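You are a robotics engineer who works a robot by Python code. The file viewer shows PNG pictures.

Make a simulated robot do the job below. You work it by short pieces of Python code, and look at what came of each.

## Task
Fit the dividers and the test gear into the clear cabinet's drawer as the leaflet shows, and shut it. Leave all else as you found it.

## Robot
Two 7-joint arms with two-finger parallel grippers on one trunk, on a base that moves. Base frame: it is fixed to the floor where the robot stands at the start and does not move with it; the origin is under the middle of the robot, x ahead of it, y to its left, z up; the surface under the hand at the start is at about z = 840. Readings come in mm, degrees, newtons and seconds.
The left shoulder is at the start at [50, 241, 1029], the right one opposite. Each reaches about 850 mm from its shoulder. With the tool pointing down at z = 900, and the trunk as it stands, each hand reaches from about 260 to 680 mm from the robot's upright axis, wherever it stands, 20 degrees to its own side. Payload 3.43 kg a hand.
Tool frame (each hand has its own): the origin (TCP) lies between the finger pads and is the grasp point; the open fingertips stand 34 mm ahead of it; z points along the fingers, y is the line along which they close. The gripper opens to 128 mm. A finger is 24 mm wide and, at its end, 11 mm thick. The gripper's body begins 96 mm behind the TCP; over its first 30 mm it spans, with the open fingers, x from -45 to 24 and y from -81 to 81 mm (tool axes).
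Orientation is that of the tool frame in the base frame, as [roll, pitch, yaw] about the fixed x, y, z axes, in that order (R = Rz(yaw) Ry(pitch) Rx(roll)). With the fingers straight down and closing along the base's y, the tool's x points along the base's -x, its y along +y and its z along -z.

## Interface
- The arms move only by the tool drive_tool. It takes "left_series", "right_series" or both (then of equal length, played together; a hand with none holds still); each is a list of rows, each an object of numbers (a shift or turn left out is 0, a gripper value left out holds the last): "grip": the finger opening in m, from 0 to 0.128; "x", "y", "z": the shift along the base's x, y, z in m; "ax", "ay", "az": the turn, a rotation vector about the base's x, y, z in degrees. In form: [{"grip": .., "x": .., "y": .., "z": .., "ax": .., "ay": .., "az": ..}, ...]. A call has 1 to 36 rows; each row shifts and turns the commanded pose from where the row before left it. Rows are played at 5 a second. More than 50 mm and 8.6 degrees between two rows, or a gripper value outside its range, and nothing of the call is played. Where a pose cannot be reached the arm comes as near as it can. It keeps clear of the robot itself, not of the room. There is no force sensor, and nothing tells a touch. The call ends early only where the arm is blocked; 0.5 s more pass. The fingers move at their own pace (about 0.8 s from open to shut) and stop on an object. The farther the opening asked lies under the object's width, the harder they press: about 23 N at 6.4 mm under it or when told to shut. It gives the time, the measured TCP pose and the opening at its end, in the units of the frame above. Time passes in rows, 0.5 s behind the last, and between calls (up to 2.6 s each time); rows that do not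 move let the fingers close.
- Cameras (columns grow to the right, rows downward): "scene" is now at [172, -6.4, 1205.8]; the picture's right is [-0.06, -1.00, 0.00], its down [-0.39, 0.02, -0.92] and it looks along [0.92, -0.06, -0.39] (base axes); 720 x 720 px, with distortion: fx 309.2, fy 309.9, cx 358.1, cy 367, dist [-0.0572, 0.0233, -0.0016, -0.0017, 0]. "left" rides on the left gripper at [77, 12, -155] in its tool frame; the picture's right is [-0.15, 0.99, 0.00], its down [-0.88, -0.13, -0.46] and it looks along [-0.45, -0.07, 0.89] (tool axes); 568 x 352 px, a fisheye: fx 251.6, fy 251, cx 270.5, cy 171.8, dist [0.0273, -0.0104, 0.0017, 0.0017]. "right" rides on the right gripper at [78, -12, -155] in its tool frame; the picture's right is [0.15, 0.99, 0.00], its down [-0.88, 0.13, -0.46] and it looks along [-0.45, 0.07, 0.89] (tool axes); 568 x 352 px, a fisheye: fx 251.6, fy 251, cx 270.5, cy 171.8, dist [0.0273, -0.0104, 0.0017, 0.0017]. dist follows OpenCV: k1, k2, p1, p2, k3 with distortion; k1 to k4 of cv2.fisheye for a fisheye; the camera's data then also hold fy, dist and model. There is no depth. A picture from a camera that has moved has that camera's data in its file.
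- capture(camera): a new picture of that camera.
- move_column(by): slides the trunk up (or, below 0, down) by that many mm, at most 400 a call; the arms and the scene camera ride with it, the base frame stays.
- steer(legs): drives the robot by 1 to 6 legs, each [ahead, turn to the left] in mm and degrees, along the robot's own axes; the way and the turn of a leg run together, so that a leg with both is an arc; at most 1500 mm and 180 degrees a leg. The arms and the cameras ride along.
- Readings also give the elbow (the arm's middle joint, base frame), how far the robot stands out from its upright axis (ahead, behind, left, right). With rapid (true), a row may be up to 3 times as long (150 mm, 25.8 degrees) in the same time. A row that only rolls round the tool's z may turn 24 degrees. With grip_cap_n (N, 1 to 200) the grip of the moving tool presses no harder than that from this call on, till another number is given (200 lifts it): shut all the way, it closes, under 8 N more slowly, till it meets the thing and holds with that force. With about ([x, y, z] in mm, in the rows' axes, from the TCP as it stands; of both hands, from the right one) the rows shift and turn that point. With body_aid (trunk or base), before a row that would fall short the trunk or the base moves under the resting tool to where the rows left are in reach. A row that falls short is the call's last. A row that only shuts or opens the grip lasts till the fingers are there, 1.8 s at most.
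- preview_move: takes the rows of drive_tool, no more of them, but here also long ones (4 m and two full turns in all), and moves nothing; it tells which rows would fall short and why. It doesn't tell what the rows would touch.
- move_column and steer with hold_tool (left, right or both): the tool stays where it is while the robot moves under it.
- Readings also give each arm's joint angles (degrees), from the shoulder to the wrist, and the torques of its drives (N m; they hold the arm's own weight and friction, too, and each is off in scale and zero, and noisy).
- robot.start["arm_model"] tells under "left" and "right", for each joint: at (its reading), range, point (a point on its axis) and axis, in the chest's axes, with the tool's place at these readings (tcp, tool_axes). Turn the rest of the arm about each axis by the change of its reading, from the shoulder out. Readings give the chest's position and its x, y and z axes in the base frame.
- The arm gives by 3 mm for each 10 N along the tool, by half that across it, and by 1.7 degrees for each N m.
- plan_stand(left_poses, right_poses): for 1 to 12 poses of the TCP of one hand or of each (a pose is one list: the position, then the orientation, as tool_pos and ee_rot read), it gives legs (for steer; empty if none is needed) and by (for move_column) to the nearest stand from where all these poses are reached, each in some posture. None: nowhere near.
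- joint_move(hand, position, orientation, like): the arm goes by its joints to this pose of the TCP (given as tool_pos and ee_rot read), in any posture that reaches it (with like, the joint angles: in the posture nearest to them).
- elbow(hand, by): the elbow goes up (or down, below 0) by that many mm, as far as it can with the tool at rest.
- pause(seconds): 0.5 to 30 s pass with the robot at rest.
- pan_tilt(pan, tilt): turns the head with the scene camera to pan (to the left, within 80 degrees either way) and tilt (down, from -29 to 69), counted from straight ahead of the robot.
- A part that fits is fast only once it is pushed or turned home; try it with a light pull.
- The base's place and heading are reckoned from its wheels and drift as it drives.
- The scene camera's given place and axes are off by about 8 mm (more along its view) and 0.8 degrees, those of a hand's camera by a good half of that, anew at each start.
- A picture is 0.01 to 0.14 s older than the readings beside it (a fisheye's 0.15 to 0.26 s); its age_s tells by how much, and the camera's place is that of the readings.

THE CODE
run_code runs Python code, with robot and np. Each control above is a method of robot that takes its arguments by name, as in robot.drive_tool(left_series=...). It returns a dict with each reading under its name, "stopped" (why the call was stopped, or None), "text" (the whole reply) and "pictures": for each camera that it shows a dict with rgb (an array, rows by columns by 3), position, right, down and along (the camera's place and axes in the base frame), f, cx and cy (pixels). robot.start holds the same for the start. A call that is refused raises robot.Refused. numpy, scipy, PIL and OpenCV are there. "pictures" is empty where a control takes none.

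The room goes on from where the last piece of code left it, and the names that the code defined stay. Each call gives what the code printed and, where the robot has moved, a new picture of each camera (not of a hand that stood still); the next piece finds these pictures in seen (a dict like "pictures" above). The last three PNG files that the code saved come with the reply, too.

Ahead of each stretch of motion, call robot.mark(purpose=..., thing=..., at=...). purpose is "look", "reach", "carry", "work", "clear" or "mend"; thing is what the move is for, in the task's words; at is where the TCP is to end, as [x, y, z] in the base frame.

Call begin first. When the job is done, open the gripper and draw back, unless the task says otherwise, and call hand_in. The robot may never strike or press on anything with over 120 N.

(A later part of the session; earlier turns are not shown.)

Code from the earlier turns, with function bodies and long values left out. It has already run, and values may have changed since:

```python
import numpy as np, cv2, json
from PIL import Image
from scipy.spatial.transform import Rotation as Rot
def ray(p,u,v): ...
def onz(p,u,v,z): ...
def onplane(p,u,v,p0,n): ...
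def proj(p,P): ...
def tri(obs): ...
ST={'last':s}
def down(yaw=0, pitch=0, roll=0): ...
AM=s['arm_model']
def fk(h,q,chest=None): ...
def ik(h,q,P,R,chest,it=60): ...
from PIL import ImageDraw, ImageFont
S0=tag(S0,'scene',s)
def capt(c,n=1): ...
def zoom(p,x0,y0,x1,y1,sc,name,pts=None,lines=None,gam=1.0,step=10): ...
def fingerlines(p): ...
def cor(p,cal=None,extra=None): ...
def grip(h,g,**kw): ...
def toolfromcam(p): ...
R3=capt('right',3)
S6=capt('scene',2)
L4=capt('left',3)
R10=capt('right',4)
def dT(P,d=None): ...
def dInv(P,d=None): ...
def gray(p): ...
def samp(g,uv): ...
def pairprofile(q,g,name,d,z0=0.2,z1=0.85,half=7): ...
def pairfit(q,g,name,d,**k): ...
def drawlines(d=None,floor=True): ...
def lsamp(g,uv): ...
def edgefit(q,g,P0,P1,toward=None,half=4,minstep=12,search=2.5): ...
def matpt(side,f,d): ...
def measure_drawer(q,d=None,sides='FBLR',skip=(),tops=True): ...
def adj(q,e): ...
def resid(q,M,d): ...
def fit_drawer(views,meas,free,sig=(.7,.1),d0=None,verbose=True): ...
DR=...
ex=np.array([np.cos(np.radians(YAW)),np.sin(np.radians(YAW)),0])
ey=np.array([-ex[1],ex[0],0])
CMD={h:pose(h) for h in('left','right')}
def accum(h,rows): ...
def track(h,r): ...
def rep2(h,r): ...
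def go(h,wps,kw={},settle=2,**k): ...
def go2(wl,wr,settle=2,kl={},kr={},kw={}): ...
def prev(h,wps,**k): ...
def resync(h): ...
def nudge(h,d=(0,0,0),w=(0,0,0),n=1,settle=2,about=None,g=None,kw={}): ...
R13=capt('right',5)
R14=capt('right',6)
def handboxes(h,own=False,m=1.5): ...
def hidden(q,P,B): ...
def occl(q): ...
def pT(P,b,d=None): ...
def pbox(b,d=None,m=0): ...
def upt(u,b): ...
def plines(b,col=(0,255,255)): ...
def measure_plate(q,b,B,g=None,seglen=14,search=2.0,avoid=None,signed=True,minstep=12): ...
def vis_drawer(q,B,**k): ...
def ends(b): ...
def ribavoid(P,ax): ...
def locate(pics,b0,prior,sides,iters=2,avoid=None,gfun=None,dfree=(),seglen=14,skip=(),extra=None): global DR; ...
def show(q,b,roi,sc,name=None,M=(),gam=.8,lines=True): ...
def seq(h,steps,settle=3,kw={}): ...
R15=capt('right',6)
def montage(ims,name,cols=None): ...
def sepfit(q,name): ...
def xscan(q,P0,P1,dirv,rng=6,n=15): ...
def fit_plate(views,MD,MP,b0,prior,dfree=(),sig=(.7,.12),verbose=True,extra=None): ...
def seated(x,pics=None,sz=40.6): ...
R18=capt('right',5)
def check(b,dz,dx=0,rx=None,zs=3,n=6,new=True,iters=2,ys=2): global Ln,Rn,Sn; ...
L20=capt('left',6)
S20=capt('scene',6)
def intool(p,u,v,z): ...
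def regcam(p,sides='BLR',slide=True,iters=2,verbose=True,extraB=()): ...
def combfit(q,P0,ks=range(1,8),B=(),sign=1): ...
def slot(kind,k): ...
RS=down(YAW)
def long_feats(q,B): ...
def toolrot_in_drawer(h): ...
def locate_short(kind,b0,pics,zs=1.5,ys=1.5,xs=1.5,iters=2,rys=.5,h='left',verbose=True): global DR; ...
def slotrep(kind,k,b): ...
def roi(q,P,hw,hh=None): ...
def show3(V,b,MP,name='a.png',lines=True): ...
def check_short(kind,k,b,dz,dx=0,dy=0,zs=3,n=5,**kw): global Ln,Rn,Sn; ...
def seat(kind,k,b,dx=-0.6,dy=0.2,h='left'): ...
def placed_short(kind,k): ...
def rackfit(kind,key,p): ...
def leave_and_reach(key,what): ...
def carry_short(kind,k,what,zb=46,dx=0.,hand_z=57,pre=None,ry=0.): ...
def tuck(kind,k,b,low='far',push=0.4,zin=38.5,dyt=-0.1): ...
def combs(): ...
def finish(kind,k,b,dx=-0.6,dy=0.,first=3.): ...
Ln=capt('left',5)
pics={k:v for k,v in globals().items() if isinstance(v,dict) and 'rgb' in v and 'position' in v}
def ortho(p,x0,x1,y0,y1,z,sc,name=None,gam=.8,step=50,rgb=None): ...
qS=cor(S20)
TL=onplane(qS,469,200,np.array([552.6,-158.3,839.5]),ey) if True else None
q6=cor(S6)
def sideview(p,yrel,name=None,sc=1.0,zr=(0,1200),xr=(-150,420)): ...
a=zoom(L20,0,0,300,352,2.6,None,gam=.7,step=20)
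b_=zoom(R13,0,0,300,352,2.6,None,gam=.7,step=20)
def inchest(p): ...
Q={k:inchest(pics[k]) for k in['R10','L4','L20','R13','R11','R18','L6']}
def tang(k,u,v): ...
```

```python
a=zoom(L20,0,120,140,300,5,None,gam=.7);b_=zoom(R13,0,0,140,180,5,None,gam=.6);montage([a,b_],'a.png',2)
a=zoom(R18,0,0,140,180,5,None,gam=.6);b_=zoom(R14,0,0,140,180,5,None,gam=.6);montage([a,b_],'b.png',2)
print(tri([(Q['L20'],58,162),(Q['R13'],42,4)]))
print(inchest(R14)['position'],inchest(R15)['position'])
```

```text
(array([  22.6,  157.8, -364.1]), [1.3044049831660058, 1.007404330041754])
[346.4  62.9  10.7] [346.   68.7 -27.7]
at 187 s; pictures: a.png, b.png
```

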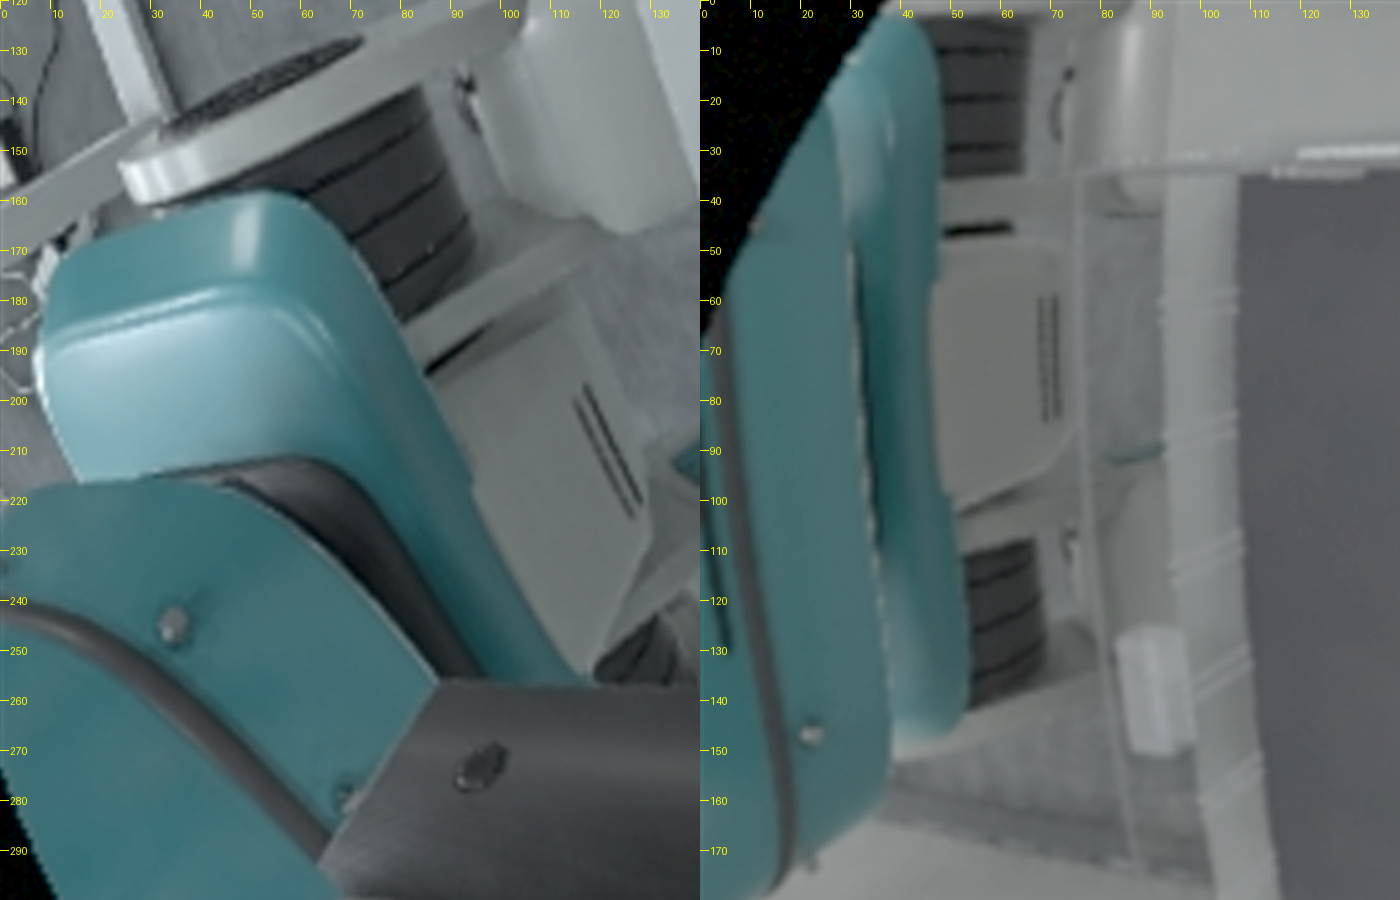

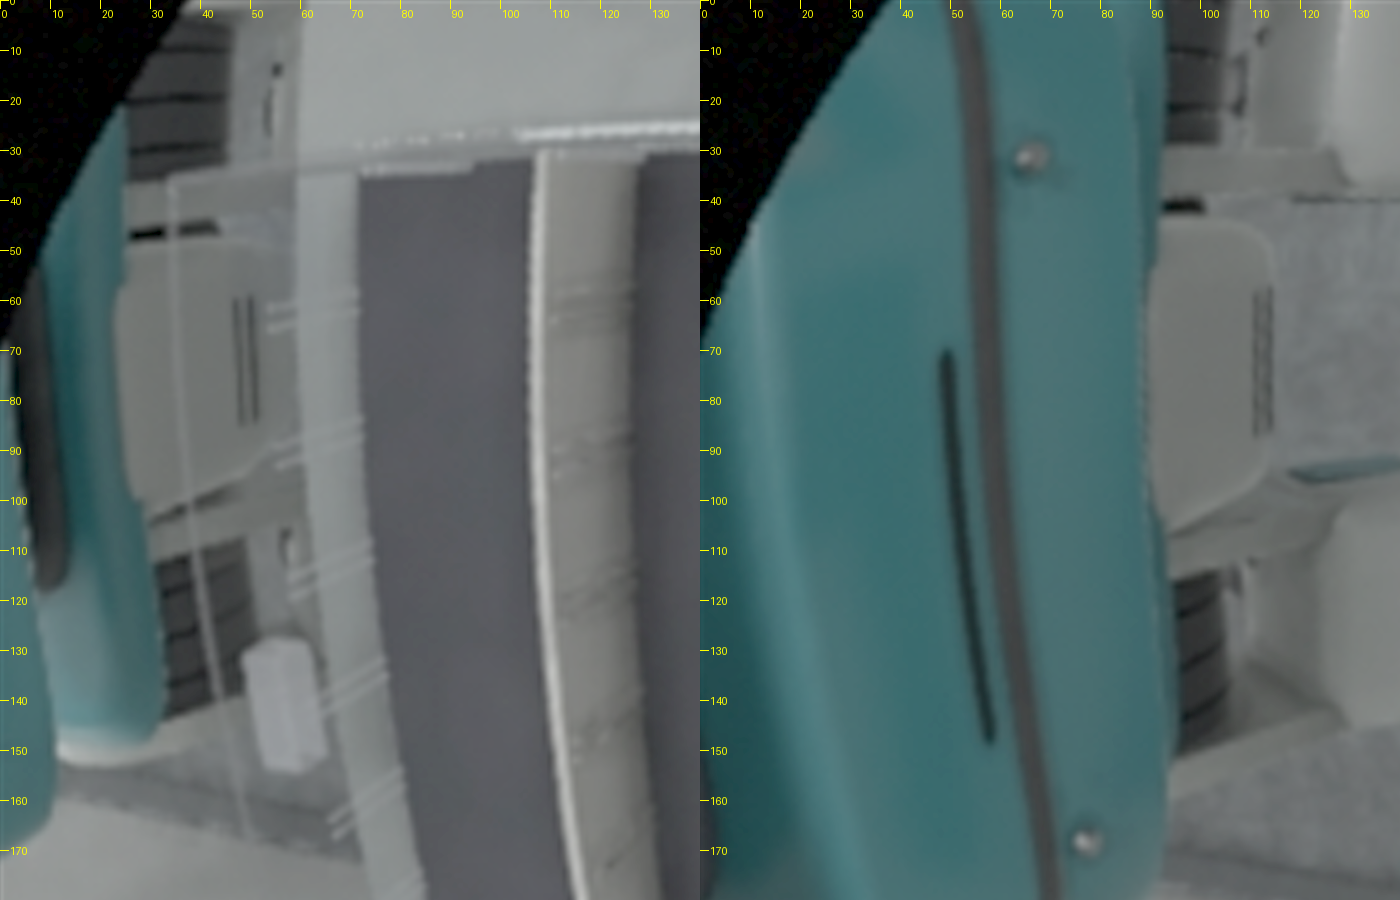

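```python
E3=np.array([0,0,1.])
def sd_poly(P2,poly):
    poly=np.array(poly,float);d=np.full(len(P2),1e9);ins=np.ones(len(P2),bool)
    for i in range(len(poly)):
        a,b=poly[i],poly[(i+1)%len(poly)];t=np.clip((P2-a)@(b-a)/((b-a)@(b-a)),0,1)
        d=np.minimum(d,np.linalg.norm(P2-a-t[:,None]*(b-a),axis=1)); ins&=((b[0]-a[0])*(P2[:,1]-a[1])-(b[1]-a[1])*(P2[:,0]-a[0]))>0
    return np.where(ins,-d,d)
def sd_box(U,lo,hi):
    q=np.maximum(np.array(lo)-U,U-np.array(hi));return np.linalg.norm(np.maximum(q,0),axis=1)+np.minimum(q.max(1),0)
W0=dict(o=np.array([552.6,-158.3,0]),ex=ex.copy(),ey=ey.copy())   # room frame: the leaflet's front left foot
def room(P): P=np.atleast_2d(P)-W0['o']; return np.c_[P@W0['ex'],P@W0['ey'],P[:,2]]
def unroom(U): U=np.atleast_2d(U); return W0['o']+U[:,:1]*W0['ex']+U[:,1:2]*W0['ey']+U[:,2:]*E3
RW=room([447,-570,0])[0,1];BW=room([992,0,0])[0,0];CB=room([724.7,13.7,0])[0]
def sdf(P):
    U=room(P);o={}
    o['rwall']=U[:,1]-RW;o['bwall']=BW-U[:,0]
    a=sd_poly(U[:,[0,2]],[(0,840),(189,840),(156,1101),(150,1101)]);b=U[:,1]
    o['leaflet']=np.hypot(np.maximum(a,0),np.maximum(b,0))+np.minimum(np.maximum(a,b),0)
    o['cab']=np.minimum(sd_box(U,[CB[0]-88,CB[1]-153,800],[CB[0]+92,CB[1]+153,926]),sd_box(U,[CB[0]-28,CB[1]-130,800],[CB[0]+48,CB[1]+130,938]))
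    return o
def handpts(op=60):
    L=[]
    for z in(-96,-126):
        for x in(-45,-10,24):
            for y in(-81,-40,0,40,81): L.append([x,y,z,0])
    for x in(-45,30):
        for y in(-72,0,72): L.append([x,y,-160,0])
    for s in(-1,1):
        for x in(-12,12):
            for z,t in((34,11),(16,11),(-2,20),(-30,21),(-60,22),(-90,24)): L+=[[x,s*(op/2+t),z,0],[x,s*op/2,z,0]]
    return np.array(L,float)
def bodypts(h,q,chest,op=60):
    t,R,p,a=fk(h,q,chest);S,E,Wr=p[1],p[3],p[5];L=[];N=[]
    for f in np.linspace(.2,.8,4): L.append(np.r_[S+(E-S)*f,56]);N.append('upper')
    L.append(np.r_[E,70]);N.append('elbow')
    for f in np.linspace(.15,.9,8): L.append(np.r_[E+(Wr-E)*f,60-14*f]);N.append('fore')
    L.append(np.r_[Wr,55]);N.append('wrist');L.append(np.r_[t-R[:,2]*185,48]);N.append('wrist')
    s=1 if h=='left' else -1
    L.append(np.r_[t+R@[84,12*s,-168],36]);N.append('cam')
    H=handpts(op);L+=list(np.c_[H[:,:3]@R.T+t,H[:,3]]);N+=['body']*36+['finger']*(len(H)-36)
    return np.array(L),N
def clear(h,q,chest,op=60,full=False):
    L,N=bodypts(h,q,chest,op);o=sdf(L[:,:3]);res={}
    N=np.array(N)
    for k,d in o.items():
        d=d-L[:,3]
        for grp,m in(('arm',np.isin(N,['upper','elbow','fore','wrist'])),('hand',np.isin(N,['cam','body','finger']))):
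            i=np.argmin(np.where(m,d,1e9));res[grp,k]=(d[i],N[i])
    if full: return res
    return min(v[0] for k,v in res.items() if k[0]=='arm'),min(v[0] for k,v in res.items() if k[0]=='hand')
def mkchest(x,y,hd,z=1229): return np.array([x+2.,y,z]),Rot.from_euler('z',hd,degrees=True).as_matrix()
def family(h,P,R,chest,seeds=None,step=4):
    """postures that reach the pose, along the elbow's circle"""
    rng=np.array(AM[h]['range']);out=[]
    rs=np.random.RandomState(0)
    seeds=seeds or [np.array(AM[h]['at'])]+[rng[:,0]+(rng[:,1]-rng[:,0])*rs.rand(7) for _ in range(5)]
    for s in seeds:
        q0,ep,er=ik(h,s,P,R,chest,it=60)
        if ep>0.5 or er>0.2 or any(np.abs(q0-o).max()<6 for o in out): continue
        out.append(q0)
        for sg in(1,-1):
            q=q0.copy();last=None
            for i in range(70):
                t,Rt,pts,axs=fk(h,q,chest);J=np.r_[np.cross(axs,t-pts).T/300,axs.T];n=np.linalg.svd(J)[2][-1]
                n=n*(sg*np.sign(n[2]) if last is None else np.sign(n@last));last=n
                qn=q+n*step*1.5
                if (qn<rng[:,0]).any() or (qn>rng[:,1]).any():break
                q,ep,er=ik(h,qn,P,R,chest,it=4)
                if ep>1:break
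                out.append(q)
    return out
def margin(h,q): rng=np.array(AM[h]['range']);return np.minimum(q-rng[:,0],rng[:,1]-q).min()
def best(h,P,R,chest,op=60,seeds=None):
    F=family(h,P,R,chest,seeds)
    if not F: return None
    sc=[(min(clear(h,q,chest,op)[0],4*margin(h,q)+10),q) for q in F];s,q=max(sc,key=lambda a:a[0]);return q
import time;t0=time.time()
Ytip=np.array([825,-553,848.]);Btip=np.array([844.6,-410.5,846.])
for st in[(250,-60,0),(290,-60,-3),(250,-100,20),(280,-120,15),(250,-140,30)]:
    ch=mkchest(*st);print(st)
    for nm,tip,R,op in[('yel20',Ytip,down(-16-90,20),62),('yel32',Ytip,down(-16-90,32),62),('brown0',Btip,down(22-90,0),75),('brown15',Btip,down(22-90,15),75)]:
        P=tip-R.apply([0,0,34]);q=best('right',P,R,ch,op,seeds=[np.array([110,20,-130,60,100,-60,0.]),np.array([110,20,-130,60,-70,60,0.])])
        if q is None: print('  ',nm,None);continue
        print('  ',nm,np.round(q),'clear',np.round(clear('right',q,ch,op)),'elbow',np.round(fk('right',q,ch)[2][3]))
print(time.time()-t0)
```

```text
(250, -60, 0)
   yel20 [  93.    5.  143.   40. -161.  -58.   87.] clear [21. 17.] elbow [ 610. -338. 1232.]
   yel32 [  89.   22. -145.   35.  -73.   74.  -61.] clear [-1. 18.] elbow [ 594. -404. 1208.]
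   brown0 [  98.   -6.  138.   52. -129.  -60.   36.] clear [36. 32.] elbow [ 611. -282. 1255.]
   brown15 [ 102.   27. -142.   66.  -74.   56.  -78.] clear [24. 34.] elbow [ 582. -430. 1272.]
(290, -60, -3)
   yel20 [  95.   -6.  134.   55. -145.  -53.   78.] clear [33. 17.] elbow [ 640. -303. 1243.]
   yel32 [  95.   24. -145.   51.  102.  -72.  128.] clear [17. 18.] elbow [ 611. -435. 1237.]
   brown0 [ 101.   31. -139.   64.  122.  -58.   84.] clear [38. 32.] elbow [ 591. -467. 1267.]
   brown15 [ 104.   28. -140.   76.  -81.   57.  -72.] clear [29. 34.] elbow [ 597. -453. 1279.]
(250, -100, 20)
   yel20 [  88.    3.  112.   74. -112.  -56.   57.] clear [28. 17.] elbow [ 683. -239. 1210.]
   yel32 [ 103.   58. -143.   72.  -92.   76.  -40.] clear [18. 18.] elbow [ 632. -492. 1251.]
   brown0 [ 113.   63. -147.   82.  -72.   57.  -84.] clear [-5. 32.] elbow [ 611. -514. 1274.]
   brown15 [ 113.   59. -146.   91.   87.  -60.  119.] clear [12. 34.] elbow [ 624. -497. 1279.]
(280, -120, 15)
   yel20 [ 110.   60. -146.   81.   93.  -69.  138.] clear [-41.  17.] elbow [ 617. -551. 1270.]
   yel32 [ 105.   50. -147.   77.   91.  -74.  146.] clear [ 1. 18.] elbow [ 650. -510. 1265.]
   brown0 [ 113.   55. -147.   87.  108.  -54.  102.] clear [-23.  32.] elbow [ 629. -533. 1286.]
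   brown15 [ 112.   49. -147.   95.   89.  -58.  125.] clear [ 4. 34.] elbow [ 646. -507. 1293.]
(250, -140, 30)
   yel20 [  -2.   60.   12.   86. -138.  108.  -58.] clear [-49.  17.] elbow [ 564. -551. 1077.]
   yel32 [ 111.   74. -146.   83.   81.  -81.  147.] clear [-22.  18.] elbow [ 645. -532. 1247.]
   brown0 [  3.  65.   0.  92.  65. -95. 100.] clear [-46.  32.] elbow [ 581. -553. 1100.]
   brown15 [ 117.   75. -145.  100. -102.   68.  -54.] clear [-27.  34.] elbow [ 640. -537. 1255.]
7.62286114692688
at 187 s; pictures: none, as the robot has not moved
```

```python
def ikq3(h,q,P,R,chest,j3,it=40):
    q=np.array(q,float);q[2]=j3;rng=np.array(AM[h]['range']);idx=[0,1,3,4,5,6]
    for k in range(it):
        t,Rt,pts,axs=fk(h,q,chest)
        e=np.r_[(np.array(P)-t)/300,Rot.from_matrix(R.as_matrix()@Rt.T).as_rotvec()]
        if np.linalg.norm(e)<3e-4: break
        J=np.r_[np.cross(axs,t-pts).T/300,axs.T][:,idx]
        dq=np.degrees(J.T@np.linalg.solve(J@J.T+1e-4*np.eye(6),e));m=np.abs(dq).max()
        if m>15:dq*=15/m
        q[idx]+=dq;q=np.clip(q,rng[:,0],rng[:,1])
    return q,np.linalg.norm(e[:3])*300,np.degrees(np.linalg.norm(e[3:]))
q0=np.array([100,25,-140,60,-80,60,-70.])
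out=[]
for x in(270,290,310):
  for y in(-70,-40,-10,20,50):
    for hd in(-3,8,18):
        ch=mkchest(x,y,hd);row=[]
        for nm,tip,Rs_,op in[('yel',Ytip,[down(-106,a) for a in(14,20,26)],62),('br',Btip,[down(-68,a) for a in(0,8,16)],75)]:
            bb=(-99,0,None)
            for i,R in enumerate(Rs_):
                P=tip-R.apply([0,0,34]);q,ep,er=ikq3('right',q0,P,R,ch,-143)
                if ep<1:
                    c=clear('right',q,ch,op)[0]
                    if c>bb[0]:bb=(c,i,q)
            row.append(bb)
        out.append((min(row[0][0],row[1][0]),x,y,hd,row))
for s,x,y,hd,row in sorted(out,key=lambda a:-a[0])[:16]: print(x,y,hd,[(round(r[0]),r[1],np.round(r[2])) for r in row])
```

```text
310 -40 -3 [(32, 1, array([ 100.,   37., -143.,   60.,  -75.,   65.,  -58.])), (44, 0, array([ 105.,   35., -143.,   70.,  -58.,   55.,  -96.]))]
290 -40 8 [(31, 2, array([ 102.,   51., -143.,   68.,  -86.,   69.,  -50.])), (31, 2, array([ 109.,   49., -143.,   89.,  -92.,   58.,  -65.]))]
310 -70 -3 [(31, 2, array([ 100.,   31., -143.,   63.,  -79.,   69.,  -49.])), (35, 1, array([ 106.,   30., -143.,   78.,  -71.,   53.,  -78.]))]
310 -10 8 [(31, 2, array([ 104.,   56., -143.,   70.,  -90.,   69.,  -52.])), (35, 1, array([ 111.,   58., -143.,   87.,  -84.,   57.,  -80.]))]
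270 -70 8 [(30, 2, array([ 101.,   45., -143.,   64.,  -82.,   70.,  -50.])), (32, 2, array([ 107.,   43., -143.,   84.,  -87.,   57.,  -65.]))]
290 -10 8 [(30, 1, array([ 103.,   56., -143.,   63.,  -81.,   66.,  -60.])), (40, 0, array([ 108.,   55., -143.,   74.,  -66.,   57.,  -97.]))]
270 -40 8 [(30, 1, array([ 102.,   50., -143.,   61.,  -78.,   66.,  -59.])), (41, 0, array([ 106.,   49., -143.,   71.,  -63.,   57.,  -96.]))]
290 -70 -3 [(30, 1, array([  99.,   31., -143.,   56.,  -72.,   66.,  -58.])), (42, 0, array([ 103.,   29., -143.,   65.,  -54.,   56.,  -96.]))]
310 20 8 [(29, 1, array([ 104.,   61., -143.,   65.,  -84.,   65.,  -63.])), (38, 0, array([ 109.,   61., -143.,   76.,  -70.,   58.,  -99.]))]
310 -10 -3 [(29, 0, array([ 100.,   41., -143.,   55.,  -68.,   63.,  -70.])), (41, 0, array([ 104.,   37., -143.,   67.,  -57.,   56., -101.]))]
290 -40 -3 [(27, 0, array([  98.,   36., -143.,   52.,  -65.,   64.,  -68.])), (39, 0, array([ 102.,   31., -143.,   62.,  -54.,   57., -100.]))]
290 20 8 [(27, 0, array([ 102.,   59., -143.,   56.,  -73.,   63.,  -73.])), (37, 0, array([ 107.,   57., -143.,   70.,  -65.,   58., -102.]))]
270 -10 8 [(27, 0, array([ 101.,   54., -143.,   55.,  -71.,   64.,  -71.])), (37, 0, array([ 105.,   51., -143.,   67.,  -62.,   58., -101.]))]
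310 50 8 [(27, 1, array([ 102.,   61., -143.,   59.,  -81.,   64.,  -69.])), (35, 0, array([ 109.,   62., -143.,   72.,  -68.,   59., -104.]))]
270 -10 18 [(26, 1, array([ 108.,   72., -143.,   67.,  -88.,   68.,  -60.])), (33, 0, array([ 113.,   72., -143.,   78.,  -75.,   61.,  -95.]))]
270 -40 18 [(27, 2, array([ 106.,   67., -143.,   72.,  -93.,   72.,  -50.])), (26, 2, array([ 112.,   67., -143.,   93.,  -99.,   63.,  -66.]))]
at 187 s; pictures: none, as the robot has not moved
```

```python
def rep(h,P,R,ch,op,j3s=(-145,-135,-120),q0=q0,nm=''):
    for j3 in j3s:
        q,ep,er=ikq3(h,q0,P,R,ch,j3);c=clear(h,q,ch,op,True)
        print('  ',nm,j3,'err %.0f'%ep,np.round(q).astype(int),'el',np.round(fk(h,q,ch)[2][3]).astype(int),{k[0][0]+':'+k[1]:(int(v[0]),str(v[1])) for k,v in c.items() if v[0]<60})
for st in[(275,-25,8),(275,5,10),(280,0,5)]:
    ch=mkchest(*st);print(st)
    for nm,tip,R,op in[('yel15',Ytip,down(-106,15),62),('yel21',Ytip,down(-106,21),62),('brown0',Btip,down(-68,0),75)]:
        rep('right',tip-R.apply([0,0,34]),R,ch,op,nm=nm)
```

```text
(275, -25, 8)
   yel15 -145 err 0 [ 103   54 -145   60  -73   63  -66] el [ 583 -471 1258] {'a:rwall': (36, 'elbow'), 'h:rwall': (9, 'body'), 'h:bwall': (43, 'body'), 'a:leaflet': (30, 'fore'), 'h:leaflet': (41, 'body')}
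   yel15 -135 err 0 [  99   57 -135   60  -80   67  -65] el [ 576 -480 1244] {'a:rwall': (27, 'elbow'), 'h:rwall': (9, 'body'), 'h:bwall': (43, 'body'), 'a:leaflet': (24, 'fore'), 'h:leaflet': (41, 'body')}
   yel15 -120 err 0 [  92   60 -120   60  -89   72  -64] el [ 567 -489 1224] {'a:rwall': (17, 'elbow'), 'h:rwall': (9, 'body'), 'h:bwall': (43, 'body'), 'a:leaflet': (15, 'fore'), 'h:leaflet': (41, 'body')}
   yel21 -145 err 0 [ 102   51 -145   60  -78   66  -60] el [ 595 -459 1256] {'a:rwall': (49, 'elbow'), 'h:rwall': (17, 'finger'), 'h:bwall': (39, 'body'), 'a:leaflet': (30, 'fore'), 'h:leaflet': (44, 'body')}
   yel21 -135 err 0 [  98   54 -135   60  -85   69  -59] el [ 587 -469 1242] {'a:rwall': (38, 'elbow'), 'h:rwall': (17, 'finger'), 'h:bwall': (39, 'body'), 'a:leaflet': (23, 'fore'), 'h:leaflet': (44, 'body')}
   yel21 -120 err 0 [  91   57 -120   60  -94   75  -59] el [ 577 -479 1222] {'a:rwall': (28, 'elbow'), 'h:rwall': (17, 'finger'), 'h:bwall': (39, 'body'), 'a:leaflet': (11, 'fore'), 'h:leaflet': (44, 'body')}
   brown0 -145 err 0 [ 107   50 -145   71  -62   56  -98] el [ 593 -457 1274] {'a:rwall': (50, 'elbow'), 'h:bwall': (32, 'body'), 'a:leaflet': (41, 'fore'), 'h:leaflet': (49, 'body')}
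   brown0 -135 err 0 [ 103   54 -135   71  -69   60  -95] el [ 586 -468 1258] {'a:rwall': (39, 'elbow'), 'h:bwall': (32, 'body'), 'a:leaflet': (33, 'fore'), 'h:leaflet': (49, 'body')}
   brown0 -120 err 0 [  94   57 -120   71  -78   66  -93] el [ 576 -480 1233] {'a:rwall': (27, 'elbow'), 'h:bwall': (32, 'body'), 'a:leaflet': (22, 'fore'), 'h:leaflet': (49, 'body')}
(275, 5, 10)
   yel15 -145 err 0 [ 103   58 -145   56  -73   63  -71] el [ 583 -447 1252] {'a:rwall': (44, 'wrist'), 'h:rwall': (9, 'body'), 'h:bwall': (43, 'body'), 'a:leaflet': (28, 'fore'), 'h:leaflet': (41, 'body')}
   yel15 -135 err 0 [  99   61 -135   56  -79   67  -70] el [ 575 -455 1240] {'a:rwall': (44, 'wrist'), 'h:rwall': (9, 'body'), 'h:bwall': (43, 'body'), 'a:leaflet': (22, 'fore'), 'h:leaflet': (41, 'body')}
   yel15 -120 err 0 [  91   63 -120   56  -88   71  -69] el [ 567 -462 1222] {'a:rwall': (43, 'elbow'), 'h:rwall': (9, 'body'), 'h:bwall': (43, 'body'), 'a:leaflet': (14, 'fore'), 'h:leaflet': (41, 'body')}
   yel21 -145 err 0 [ 102   56 -145   58  -78   65  -64] el [ 593 -437 1251] {'h:rwall': (17, 'finger'), 'h:bwall': (39, 'body'), 'a:leaflet': (27, 'fore'), 'h:leaflet': (44, 'body')}
   yel21 -135 err 0 [  98   58 -135   58  -85   69  -64] el [ 585 -446 1238] {'h:rwall': (17, 'finger'), 'h:bwall': (39, 'body'), 'a:leaflet': (20, 'fore'), 'h:leaflet': (44, 'body')}
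   yel21 -120 err 0 [  90   61 -120   58  -94   73  -64] el [ 576 -454 1220] {'a:rwall': (52, 'elbow'), 'h:rwall': (17, 'finger'), 'h:bwall': (39, 'body'), 'a:leaflet': (10, 'fore'), 'h:leaflet': (44, 'body')}
   brown0 -145 err 0 [ 108   56 -145   70  -63   58 -101] el [ 587 -440 1269] {'h:bwall': (32, 'body'), 'a:leaflet': (37, 'fore'), 'h:leaflet': (49, 'body')}
   brown0 -135 err 0 [ 103   59 -135   69  -70   61 -100] el [ 580 -450 1253] {'a:rwall': (57, 'elbow'), 'h:bwall': (32, 'body'), 'a:leaflet': (30, 'fore'), 'h:leaflet': (49, 'body')}
   brown0 -120 err 0 [  95   62 -120   69  -78   67  -98] el [ 571 -459 1231] {'a:rwall': (47, 'elbow'), 'h:bwall': (32, 'body'), 'a:leaflet': (20, 'fore'), 'h:leaflet': (49, 'body')}
(280, 0, 5)
   yel15 -145 err 0 [ 100   49 -145   53  -68   63  -72] el [ 583 -444 1251] {'a:rwall': (44, 'wrist'), 'h:rwall': (9, 'body'), 'h:bwall': (43, 'body'), 'a:leaflet': (27, 'fore'), 'h:leaflet': (41, 'body')}
   yel15 -135 err 0 [  97   52 -135   53  -76   67  -70] el [ 575 -453 1239] {'a:rwall': (44, 'wrist'), 'h:rwall': (9, 'body'), 'h:bwall': (43, 'body'), 'a:leaflet': (21, 'fore'), 'h:leaflet': (41, 'body')}
   yel15 -120 err 0 [  90   55 -120   53  -86   72  -70] el [ 566 -462 1220] {'a:rwall': (44, 'elbow'), 'h:rwall': (9, 'body'), 'h:bwall': (43, 'body'), 'a:leaflet': (13, 'fore'), 'h:leaflet': (41, 'body')}
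   yel21 -145 err 0 [  99   47 -145   54  -74   65  -65] el [ 592 -433 1249] {'h:rwall': (17, 'finger'), 'h:bwall': (39, 'body'), 'a:leaflet': (27, 'fore'), 'h:leaflet': (44, 'body')}
   yel21 -135 err 0 [  96   49 -135   54  -82   69  -65] el [ 584 -443 1237] {'h:rwall': (17, 'finger'), 'h:bwall': (39, 'body'), 'a:leaflet': (19, 'fore'), 'h:leaflet': (44, 'body')}
   yel21 -120 err 0 [  90   52 -120   54  -92   74  -64] el [ 575 -453 1217] {'a:rwall': (54, 'elbow'), 'h:rwall': (17, 'finger'), 'h:bwall': (39, 'body'), 'a:leaflet': (9, 'fore'), 'h:leaflet': (44, 'body')}
   brown0 -145 err 0 [ 105   47 -145   66  -58   57 -103] el [ 588 -434 1271] {'h:bwall': (32, 'body'), 'a:leaflet': (38, 'fore'), 'h:leaflet': (49, 'body')}
   brown0 -135 err 0 [ 101   50 -135   66  -66   61 -100] el [ 580 -446 1255] {'h:bwall': (32, 'body'), 'a:leaflet': (31, 'fore'), 'h:leaflet': (49, 'body')}
   brown0 -120 err 0 [  94   54 -120   66  -76   66  -98] el [ 571 -457 1231] {'a:rwall': (49, 'elbow'), 'h:bwall': (32, 'body'), 'a:leaflet': (20, 'fore'), 'h:leaflet': (49, 'body')}
at 187 s; pictures: none, as the robot has not moved
```

```python
def circ(c,r,z,n=36): a=np.linspace(0,2*np.pi,n+1);return np.c_[c[0]+r*np.cos(a),c[1]+r*np.sin(a),np.full(n+1,z)]
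Rw=capt('right',6);Sw=capt('scene',6)
wc=np.array([472.5,-195.3]);ims=[]
for p in(Rw,S20,L20 if False else Ln):
    q=cor(p);u,v=proj(q,[*wc,852])[0]
    ims.append(zoom(q,u-35,v-35,u+35,v+35,7,None,gam=.6,lines=[circ(wc,28.5,843),circ(wc,28.5,862),(circ(wc,21,865.5),(255,0,0))]))
montage(ims,'a.png',3)
zoom(R3,220,70,340,200,6,'b.png',gam=.6)
```

```text
at 187 s; pictures: a.png, b.png
```

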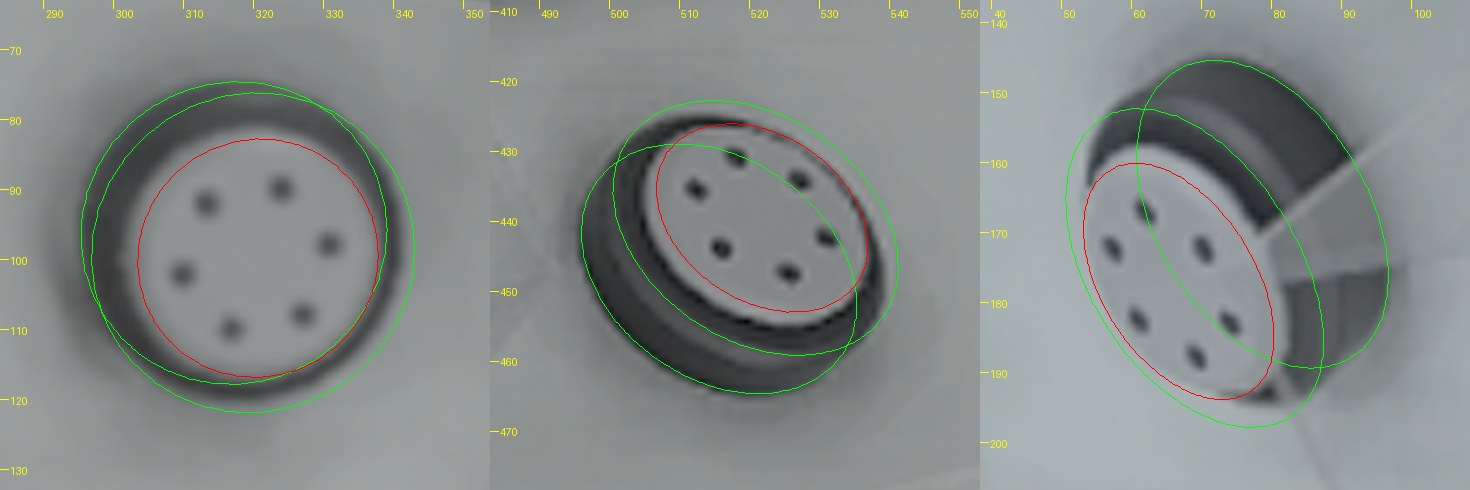

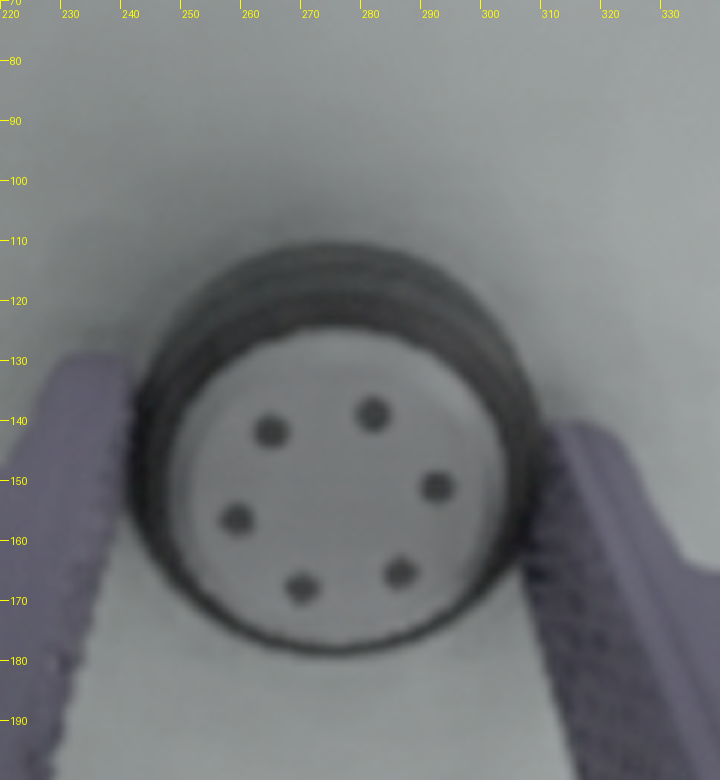

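```python
robot.mark(purpose='clear',thing='last yellow divider',at=[530,350,1000])
grip('left',15)
Pw=np.array([472.0,-195.8,883.5])
robot.mark(purpose='reach',thing='wheel',at=Pw.tolist())
p=CMD['left'][0]
r=go2([(p*[1,1,0]+[0,0,985],RS,15),([530,350,1000],down(-8),62)],[(Pw+[0,0,55],RS,73),(Pw,RS,73)],kl=dict(v=40,blend=25),kr=dict(v=30,blend=25),settle=3)
Rg=capt('right',5);q=cor(Rg)
def wheelfit(p,guess,z=865.5):
    """centre of the six holes on the hub"""
    q=p if p.get('corrected') else cor(p);g=cv2.GaussianBlur(q['rgb'].astype(np.float32).mean(2),(0,0),1.0)
    sc=4;xs=np.arange(-19,19,1/sc);X,Y=np.meshgrid(xs,xs,indexing='ij');uv=proj(q,np.c_[X.ravel()+guess[0],Y.ravel()+guess[1],np.full(X.size,z)]).astype(np.float32).reshape(X.shape+(2,))
    im=cv2.remap(g,uv[...,0],uv[...,1],cv2.INTER_CUBIC);best=None
    from scipy.ndimage import map_coordinates
    from scipy.optimize import minimize
    def f(x):
        a=x[3]+np.arange(6)*np.pi/3;a2=a+np.pi/6
        s=lambda a:map_coordinates(im,[(x[0]+x[2]*np.cos(a)+19)*sc,(x[1]+x[2]*np.sin(a)+19)*sc],order=1,mode='nearest').sum()
        return s(a)-0.3*s(a2)
    c=[(f([dx,dy,13.5,a]),[dx,dy,13.5,a]) for dx in np.arange(-4,4.1,1) for dy in np.arange(-4,4.1,1) for a in np.arange(0,1.04,.1)]
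    x=minimize(f,min(c)[1],method='Nelder-Mead',options=dict(initial_simplex=np.array(min(c)[1])+np.r_[np.zeros((1,4)),np.diag([.5,.5,.5,.05])])).x
    return np.array([guess[0]+x[0],guess[1]+x[1],z]),x[2]
c,rr=wheelfit(Rg,wc);tp,tR=toolfromcam(Rg);print(c,rr,'in tool',tR.T@(c-tp))
zoom(q,200,70,360,220,5,'a.png',gam=.7,lines=[circ(c,28.5,843),circ(c,28.5,858)]+fingerlines(Rg))
```

```text
left opening 14.8 [485.8, 26.6, 901.0] None
left cmd [ 530.  350. 1000.] read-cmd [ 0.  -0.7 -0.4] [-0.07, 0.21, 0.1] open 61.8 elbow [398.7, 617.2, 1215.4] t 190.8
right cmd [ 472.  -195.8  883.5] read-cmd [-0.3  3.3  0. ] [0.0, -0.0, -0.28] open 70.4 elbow [296.2, -436.8, 1132.1] t 190.8
[ 471.2 -197.   865.5] 12.947115769459582 in tool [-0.6 -2.3 18.1]
at 191 s; pictures: scene, right, left, a.png
```

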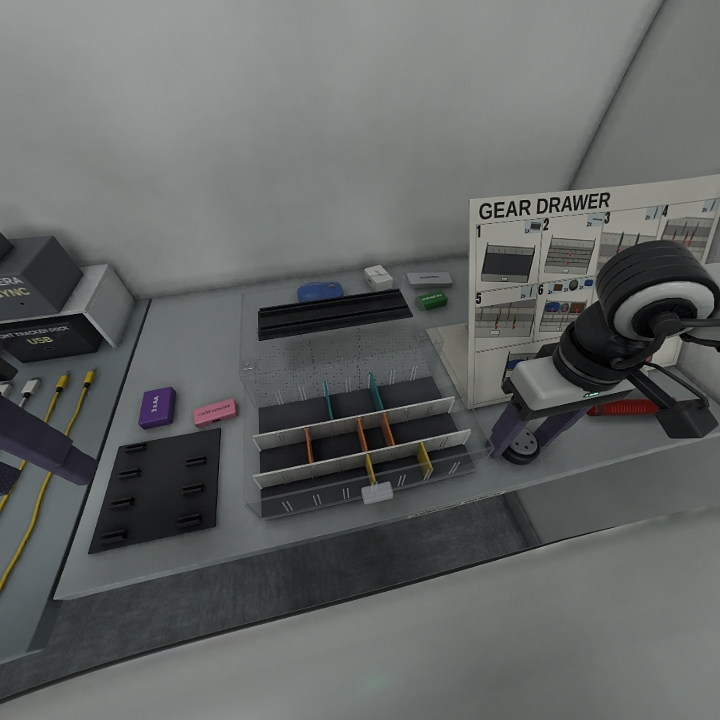

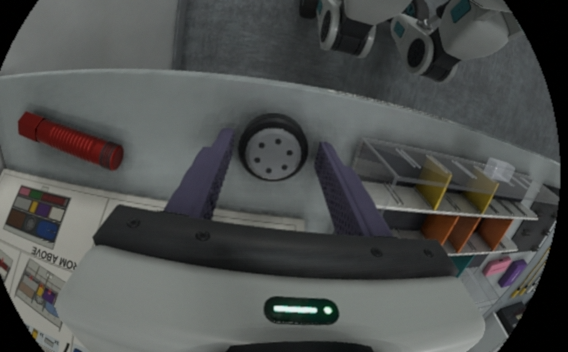

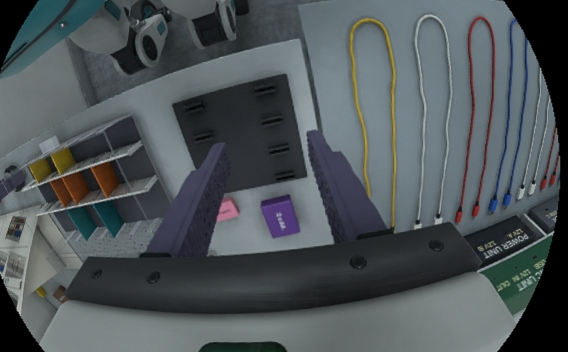

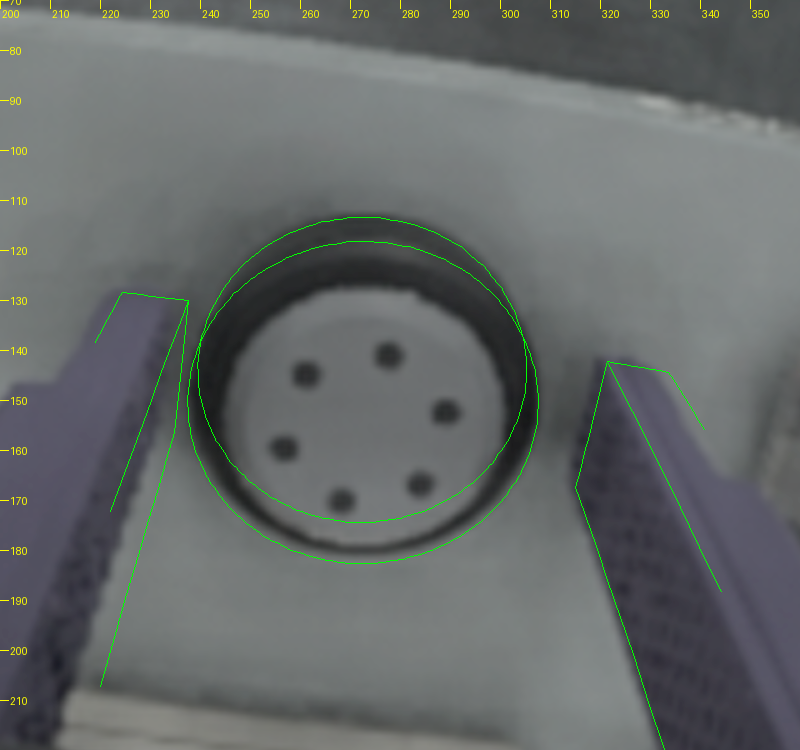

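```python
def comp(name):
    p=DR['pitch'];xa,xb=DR['xa'],DR['xb']
    B=(xb+1.5,83.);M=(xa+1.5,xb-1.5);F=(-83.,xa-1.5)
    t={'mouse':(B,(p+1.5,145)),'wheel':(B,(-p+1.5,p-1.5)),'brown':(B,(-145,-p-1.5)),'white':(M,(2*p+1.5,145)),'purple':(M,(1.5,2*p-1.5)),'yellow':(M,(-p+1.5,-1.5)),'grey':(M,(-145,-p-1.5)),
       'torch':(F,(1.5,145)),'green':(F,(-2*p+1.5,-1.5)),'pink':(F,(-145,-2*p-1.5))}[name]
    return np.array(t,float)
def compc(name): return comp(name).mean(1)
r=nudge('right',(0,-1.0,0),g=0,settle=0,kw=dict(grip_cap_n=200))
cc=compc('wheel');Ph=dT([cc[0],cc[1],47+44])[0]
robot.mark(purpose='carry',thing='wheel, to the middle of the back row',at=(Ph-[0,0,14]).tolist())
p=CMD['right'][0]
r=go('right',[(p*[1,1,0]+[0,0,985],RS),(Ph*[1,1,0]+[0,0,985],RS),(Ph,RS)],v=30,blend=[25,22],settle=3)
Rg=capt('right',5);Sg=capt('scene',5)
qr=regcam(Rg);zt=toolfromcam(Rg)[0][2]-18.1
c,rr=wheelfit(qr,Ph[:2],zt);print('wheel in drawer',dInv(c)[0],'target',cc,rr)
zoom(qr,150,40,420,260,4,'a.png',gam=.7,lines=drawlines()+[circ(c,28.5,zt-22)])
```

```text
right cmd [ 472.  -196.8  883.5] read-cmd [ 0.   1.2 -0.7] [-0.0, 0.0, -0.18] open 56.2 elbow [290.7, -436.9, 1131.1] t 192.3
right cmd [596.7  20.7 940.5] read-cmd [ 1.1  0.5 -1.1] [-0.0, 0.0, -0.18] open 56.2 elbow [510.6, -267.4, 1180.8] t 196.0
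 drawer x 548.84
  v drawer 16 0.58 plate 0 0.00 out 0 [-0.45, -0.77, 0.45, 0.05, 0.03, 0.2, 0.0]
wheel in drawer [49.4  1.  72.3] target [48.  0.] 13.016851428551028
at 196 s; pictures: scene, right, a.png
```

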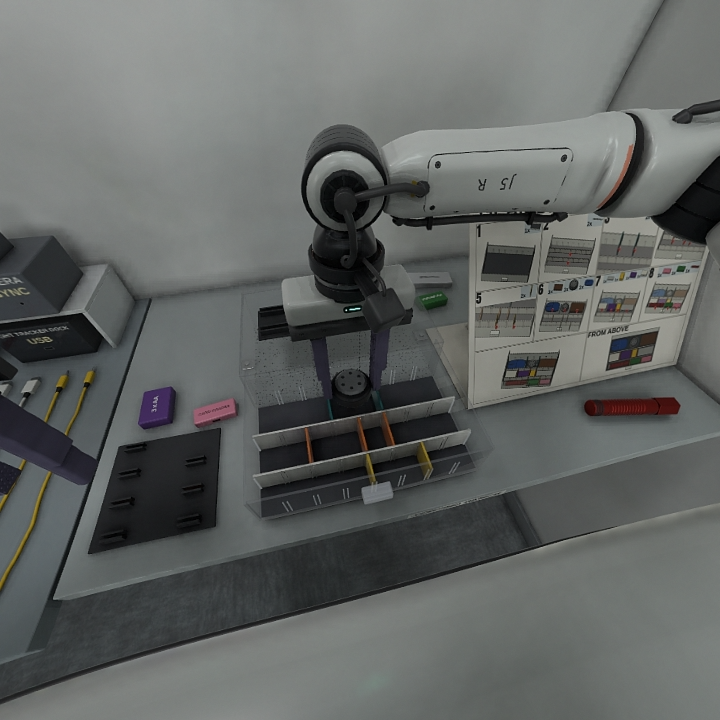

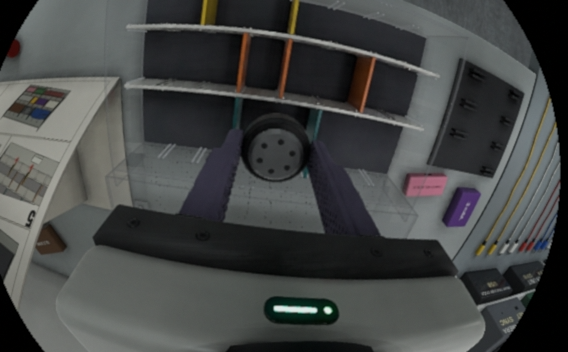

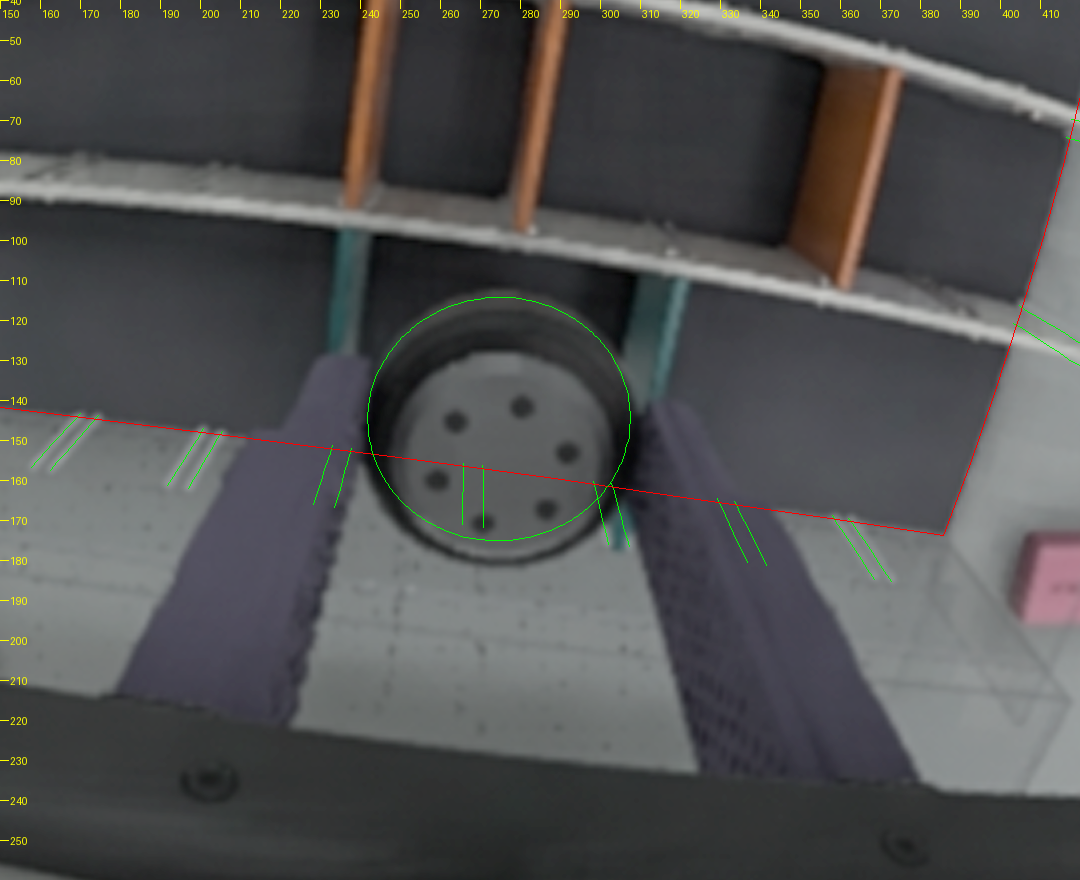

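```python
Rb1=Rg
r=seq('right',[([-1.3,-0.9,-6.5],[0,0,0],None,1),([0,0,-4.5],[0,0,0],None,1),([0,0,-2.6],[0,0,0],None,1)],settle=1)
robot.mark(purpose='clear',thing='wheel',at=(CMD['right'][0]*[1,1,0]+[0,0,1000]).tolist())
grip('right',66)
p=CMD['right'][0]
r=go('right',[(p*[1,1,0]+[0,0,1005],RS,76)],v=35,settle=2)
Rg=capt('right',5);Sg=capt('scene',5);Lg=capt('left',5)
qr=regcam(Rg);c,rr=wheelfit(qr,Ph[:2],DR['z']+26);print('wheel in drawer',dInv(c)[0],rr)
zoom(qr,150,20,420,240,4,'a.png',gam=.7,lines=[circ(c,28.5,DR['z']+4)])
for k,uv in[('L20',(14,95)),('L20',(33,145)),('L20',(22,35)),('L20',(3,87)),('L20',(70,24))]: print(k,uv,onz(cor(pics[k]),*uv,30))
```

```text
right cmd [595.4  19.8 926.9] read-cmd [ 0.7  1.5 -0.4] [-0.0, 0.0, -0.18] open 56.2 elbow [513.8, -266.7, 1176.0] t 196.9
right opening 66.4 [596.1, 21.3, 926.5] None
right cmd [ 595.4   19.8 1005. ] read-cmd [-0.7  0.1 -0.9] [-0.0, 0.0, -0.18] open 76.0 elbow [503.2, -265.5, 1212.6] t 199.0
 drawer x 548.84
  v drawer 20 0.25 plate 0 0.00 out 0 [0.06, 0.76, -1.07, 0.11, 0.01, -0.1, 0.0]
wheel in drawer [48.1  0.7 26. ] 12.891934574338993
L20 (14, 95) [-887.7  599.8   30. ]
L20 (33, 145) [-880.1  267.1   30. ]
L20 (22, 35) [-657.2  878.7   30. ]
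L20 (3, 87) [-985.1  690.5   30. ]
L20 (70, 24) [-279.   754.8   30. ]
at 199 s; pictures: scene, right, a.png
```

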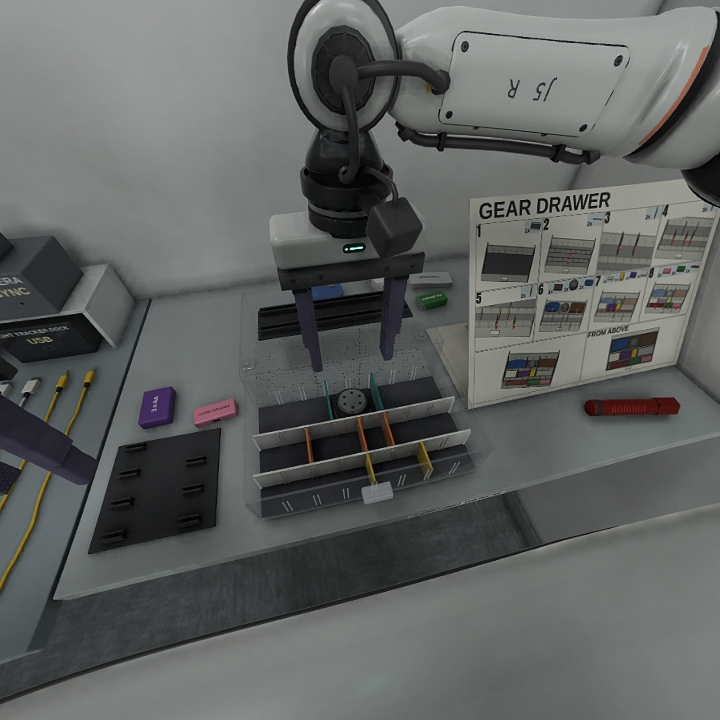

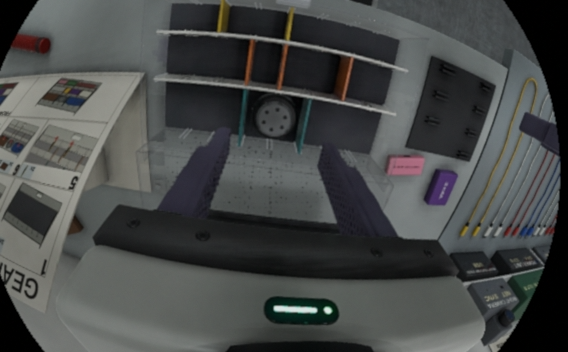

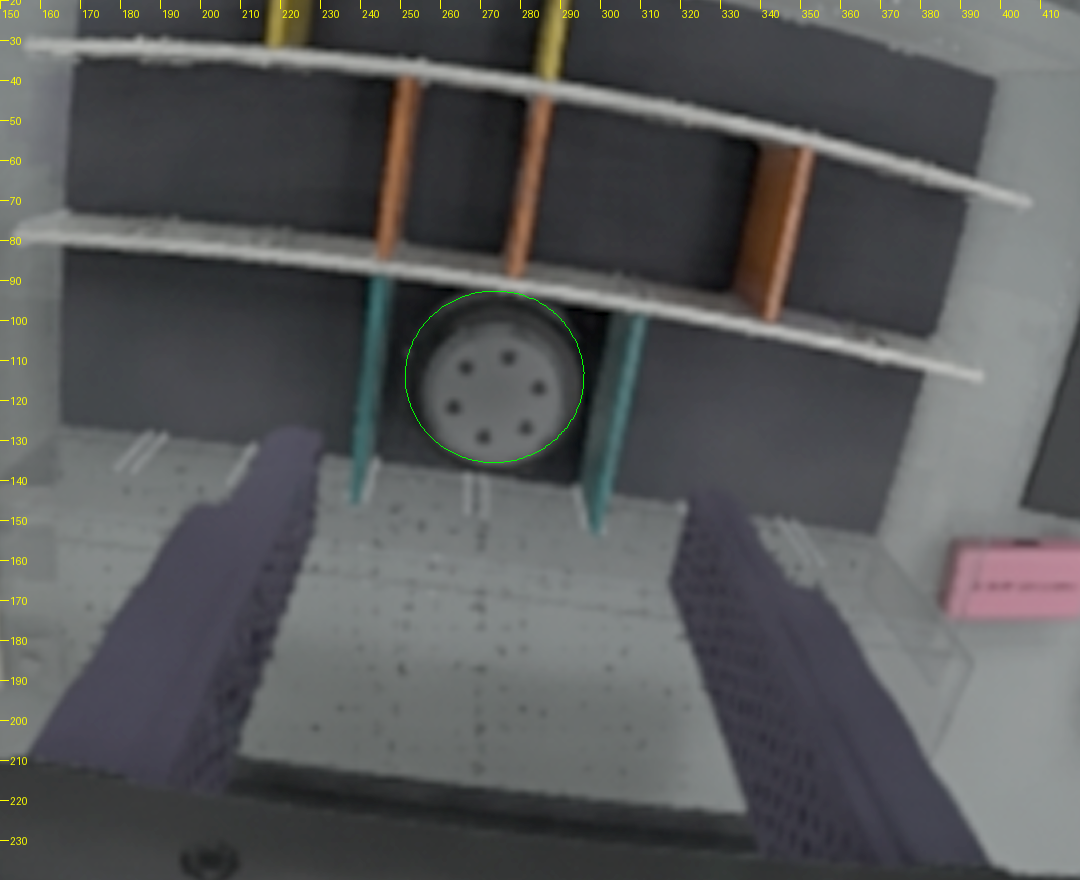

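```python
zoom(S0,0,300,420,720,2.6,'a.png',gam=.7,step=40)
print(onz(cor(L20),70,24,839.5),onz(cor(L20),103,15,839.5))
zoom(Lg,100,0,460,140,3.5,'b.png',gam=.6,step=20)
print(tri([(cor(R10),160,85),(cor(L4),118,125)]))
print(ST['last']['stands out'],ST['last']['right_elbow'],ST['last']['right_joint angles'])
```

```text
[411.6 416.2 839.5] [452.8 406.4 839.5]
(array([ 131.1, -143.1,  359.5]), [1.302337367025458, 1.32068096800221])
[443.0, 280.0, 580.0, 414.0] [503.2, -265.5, 1212.6] [106.8, 26.0, -88.8, 104.8, -73.1, 94.3, -100.4]
at 199 s; pictures: a.png, b.png
```

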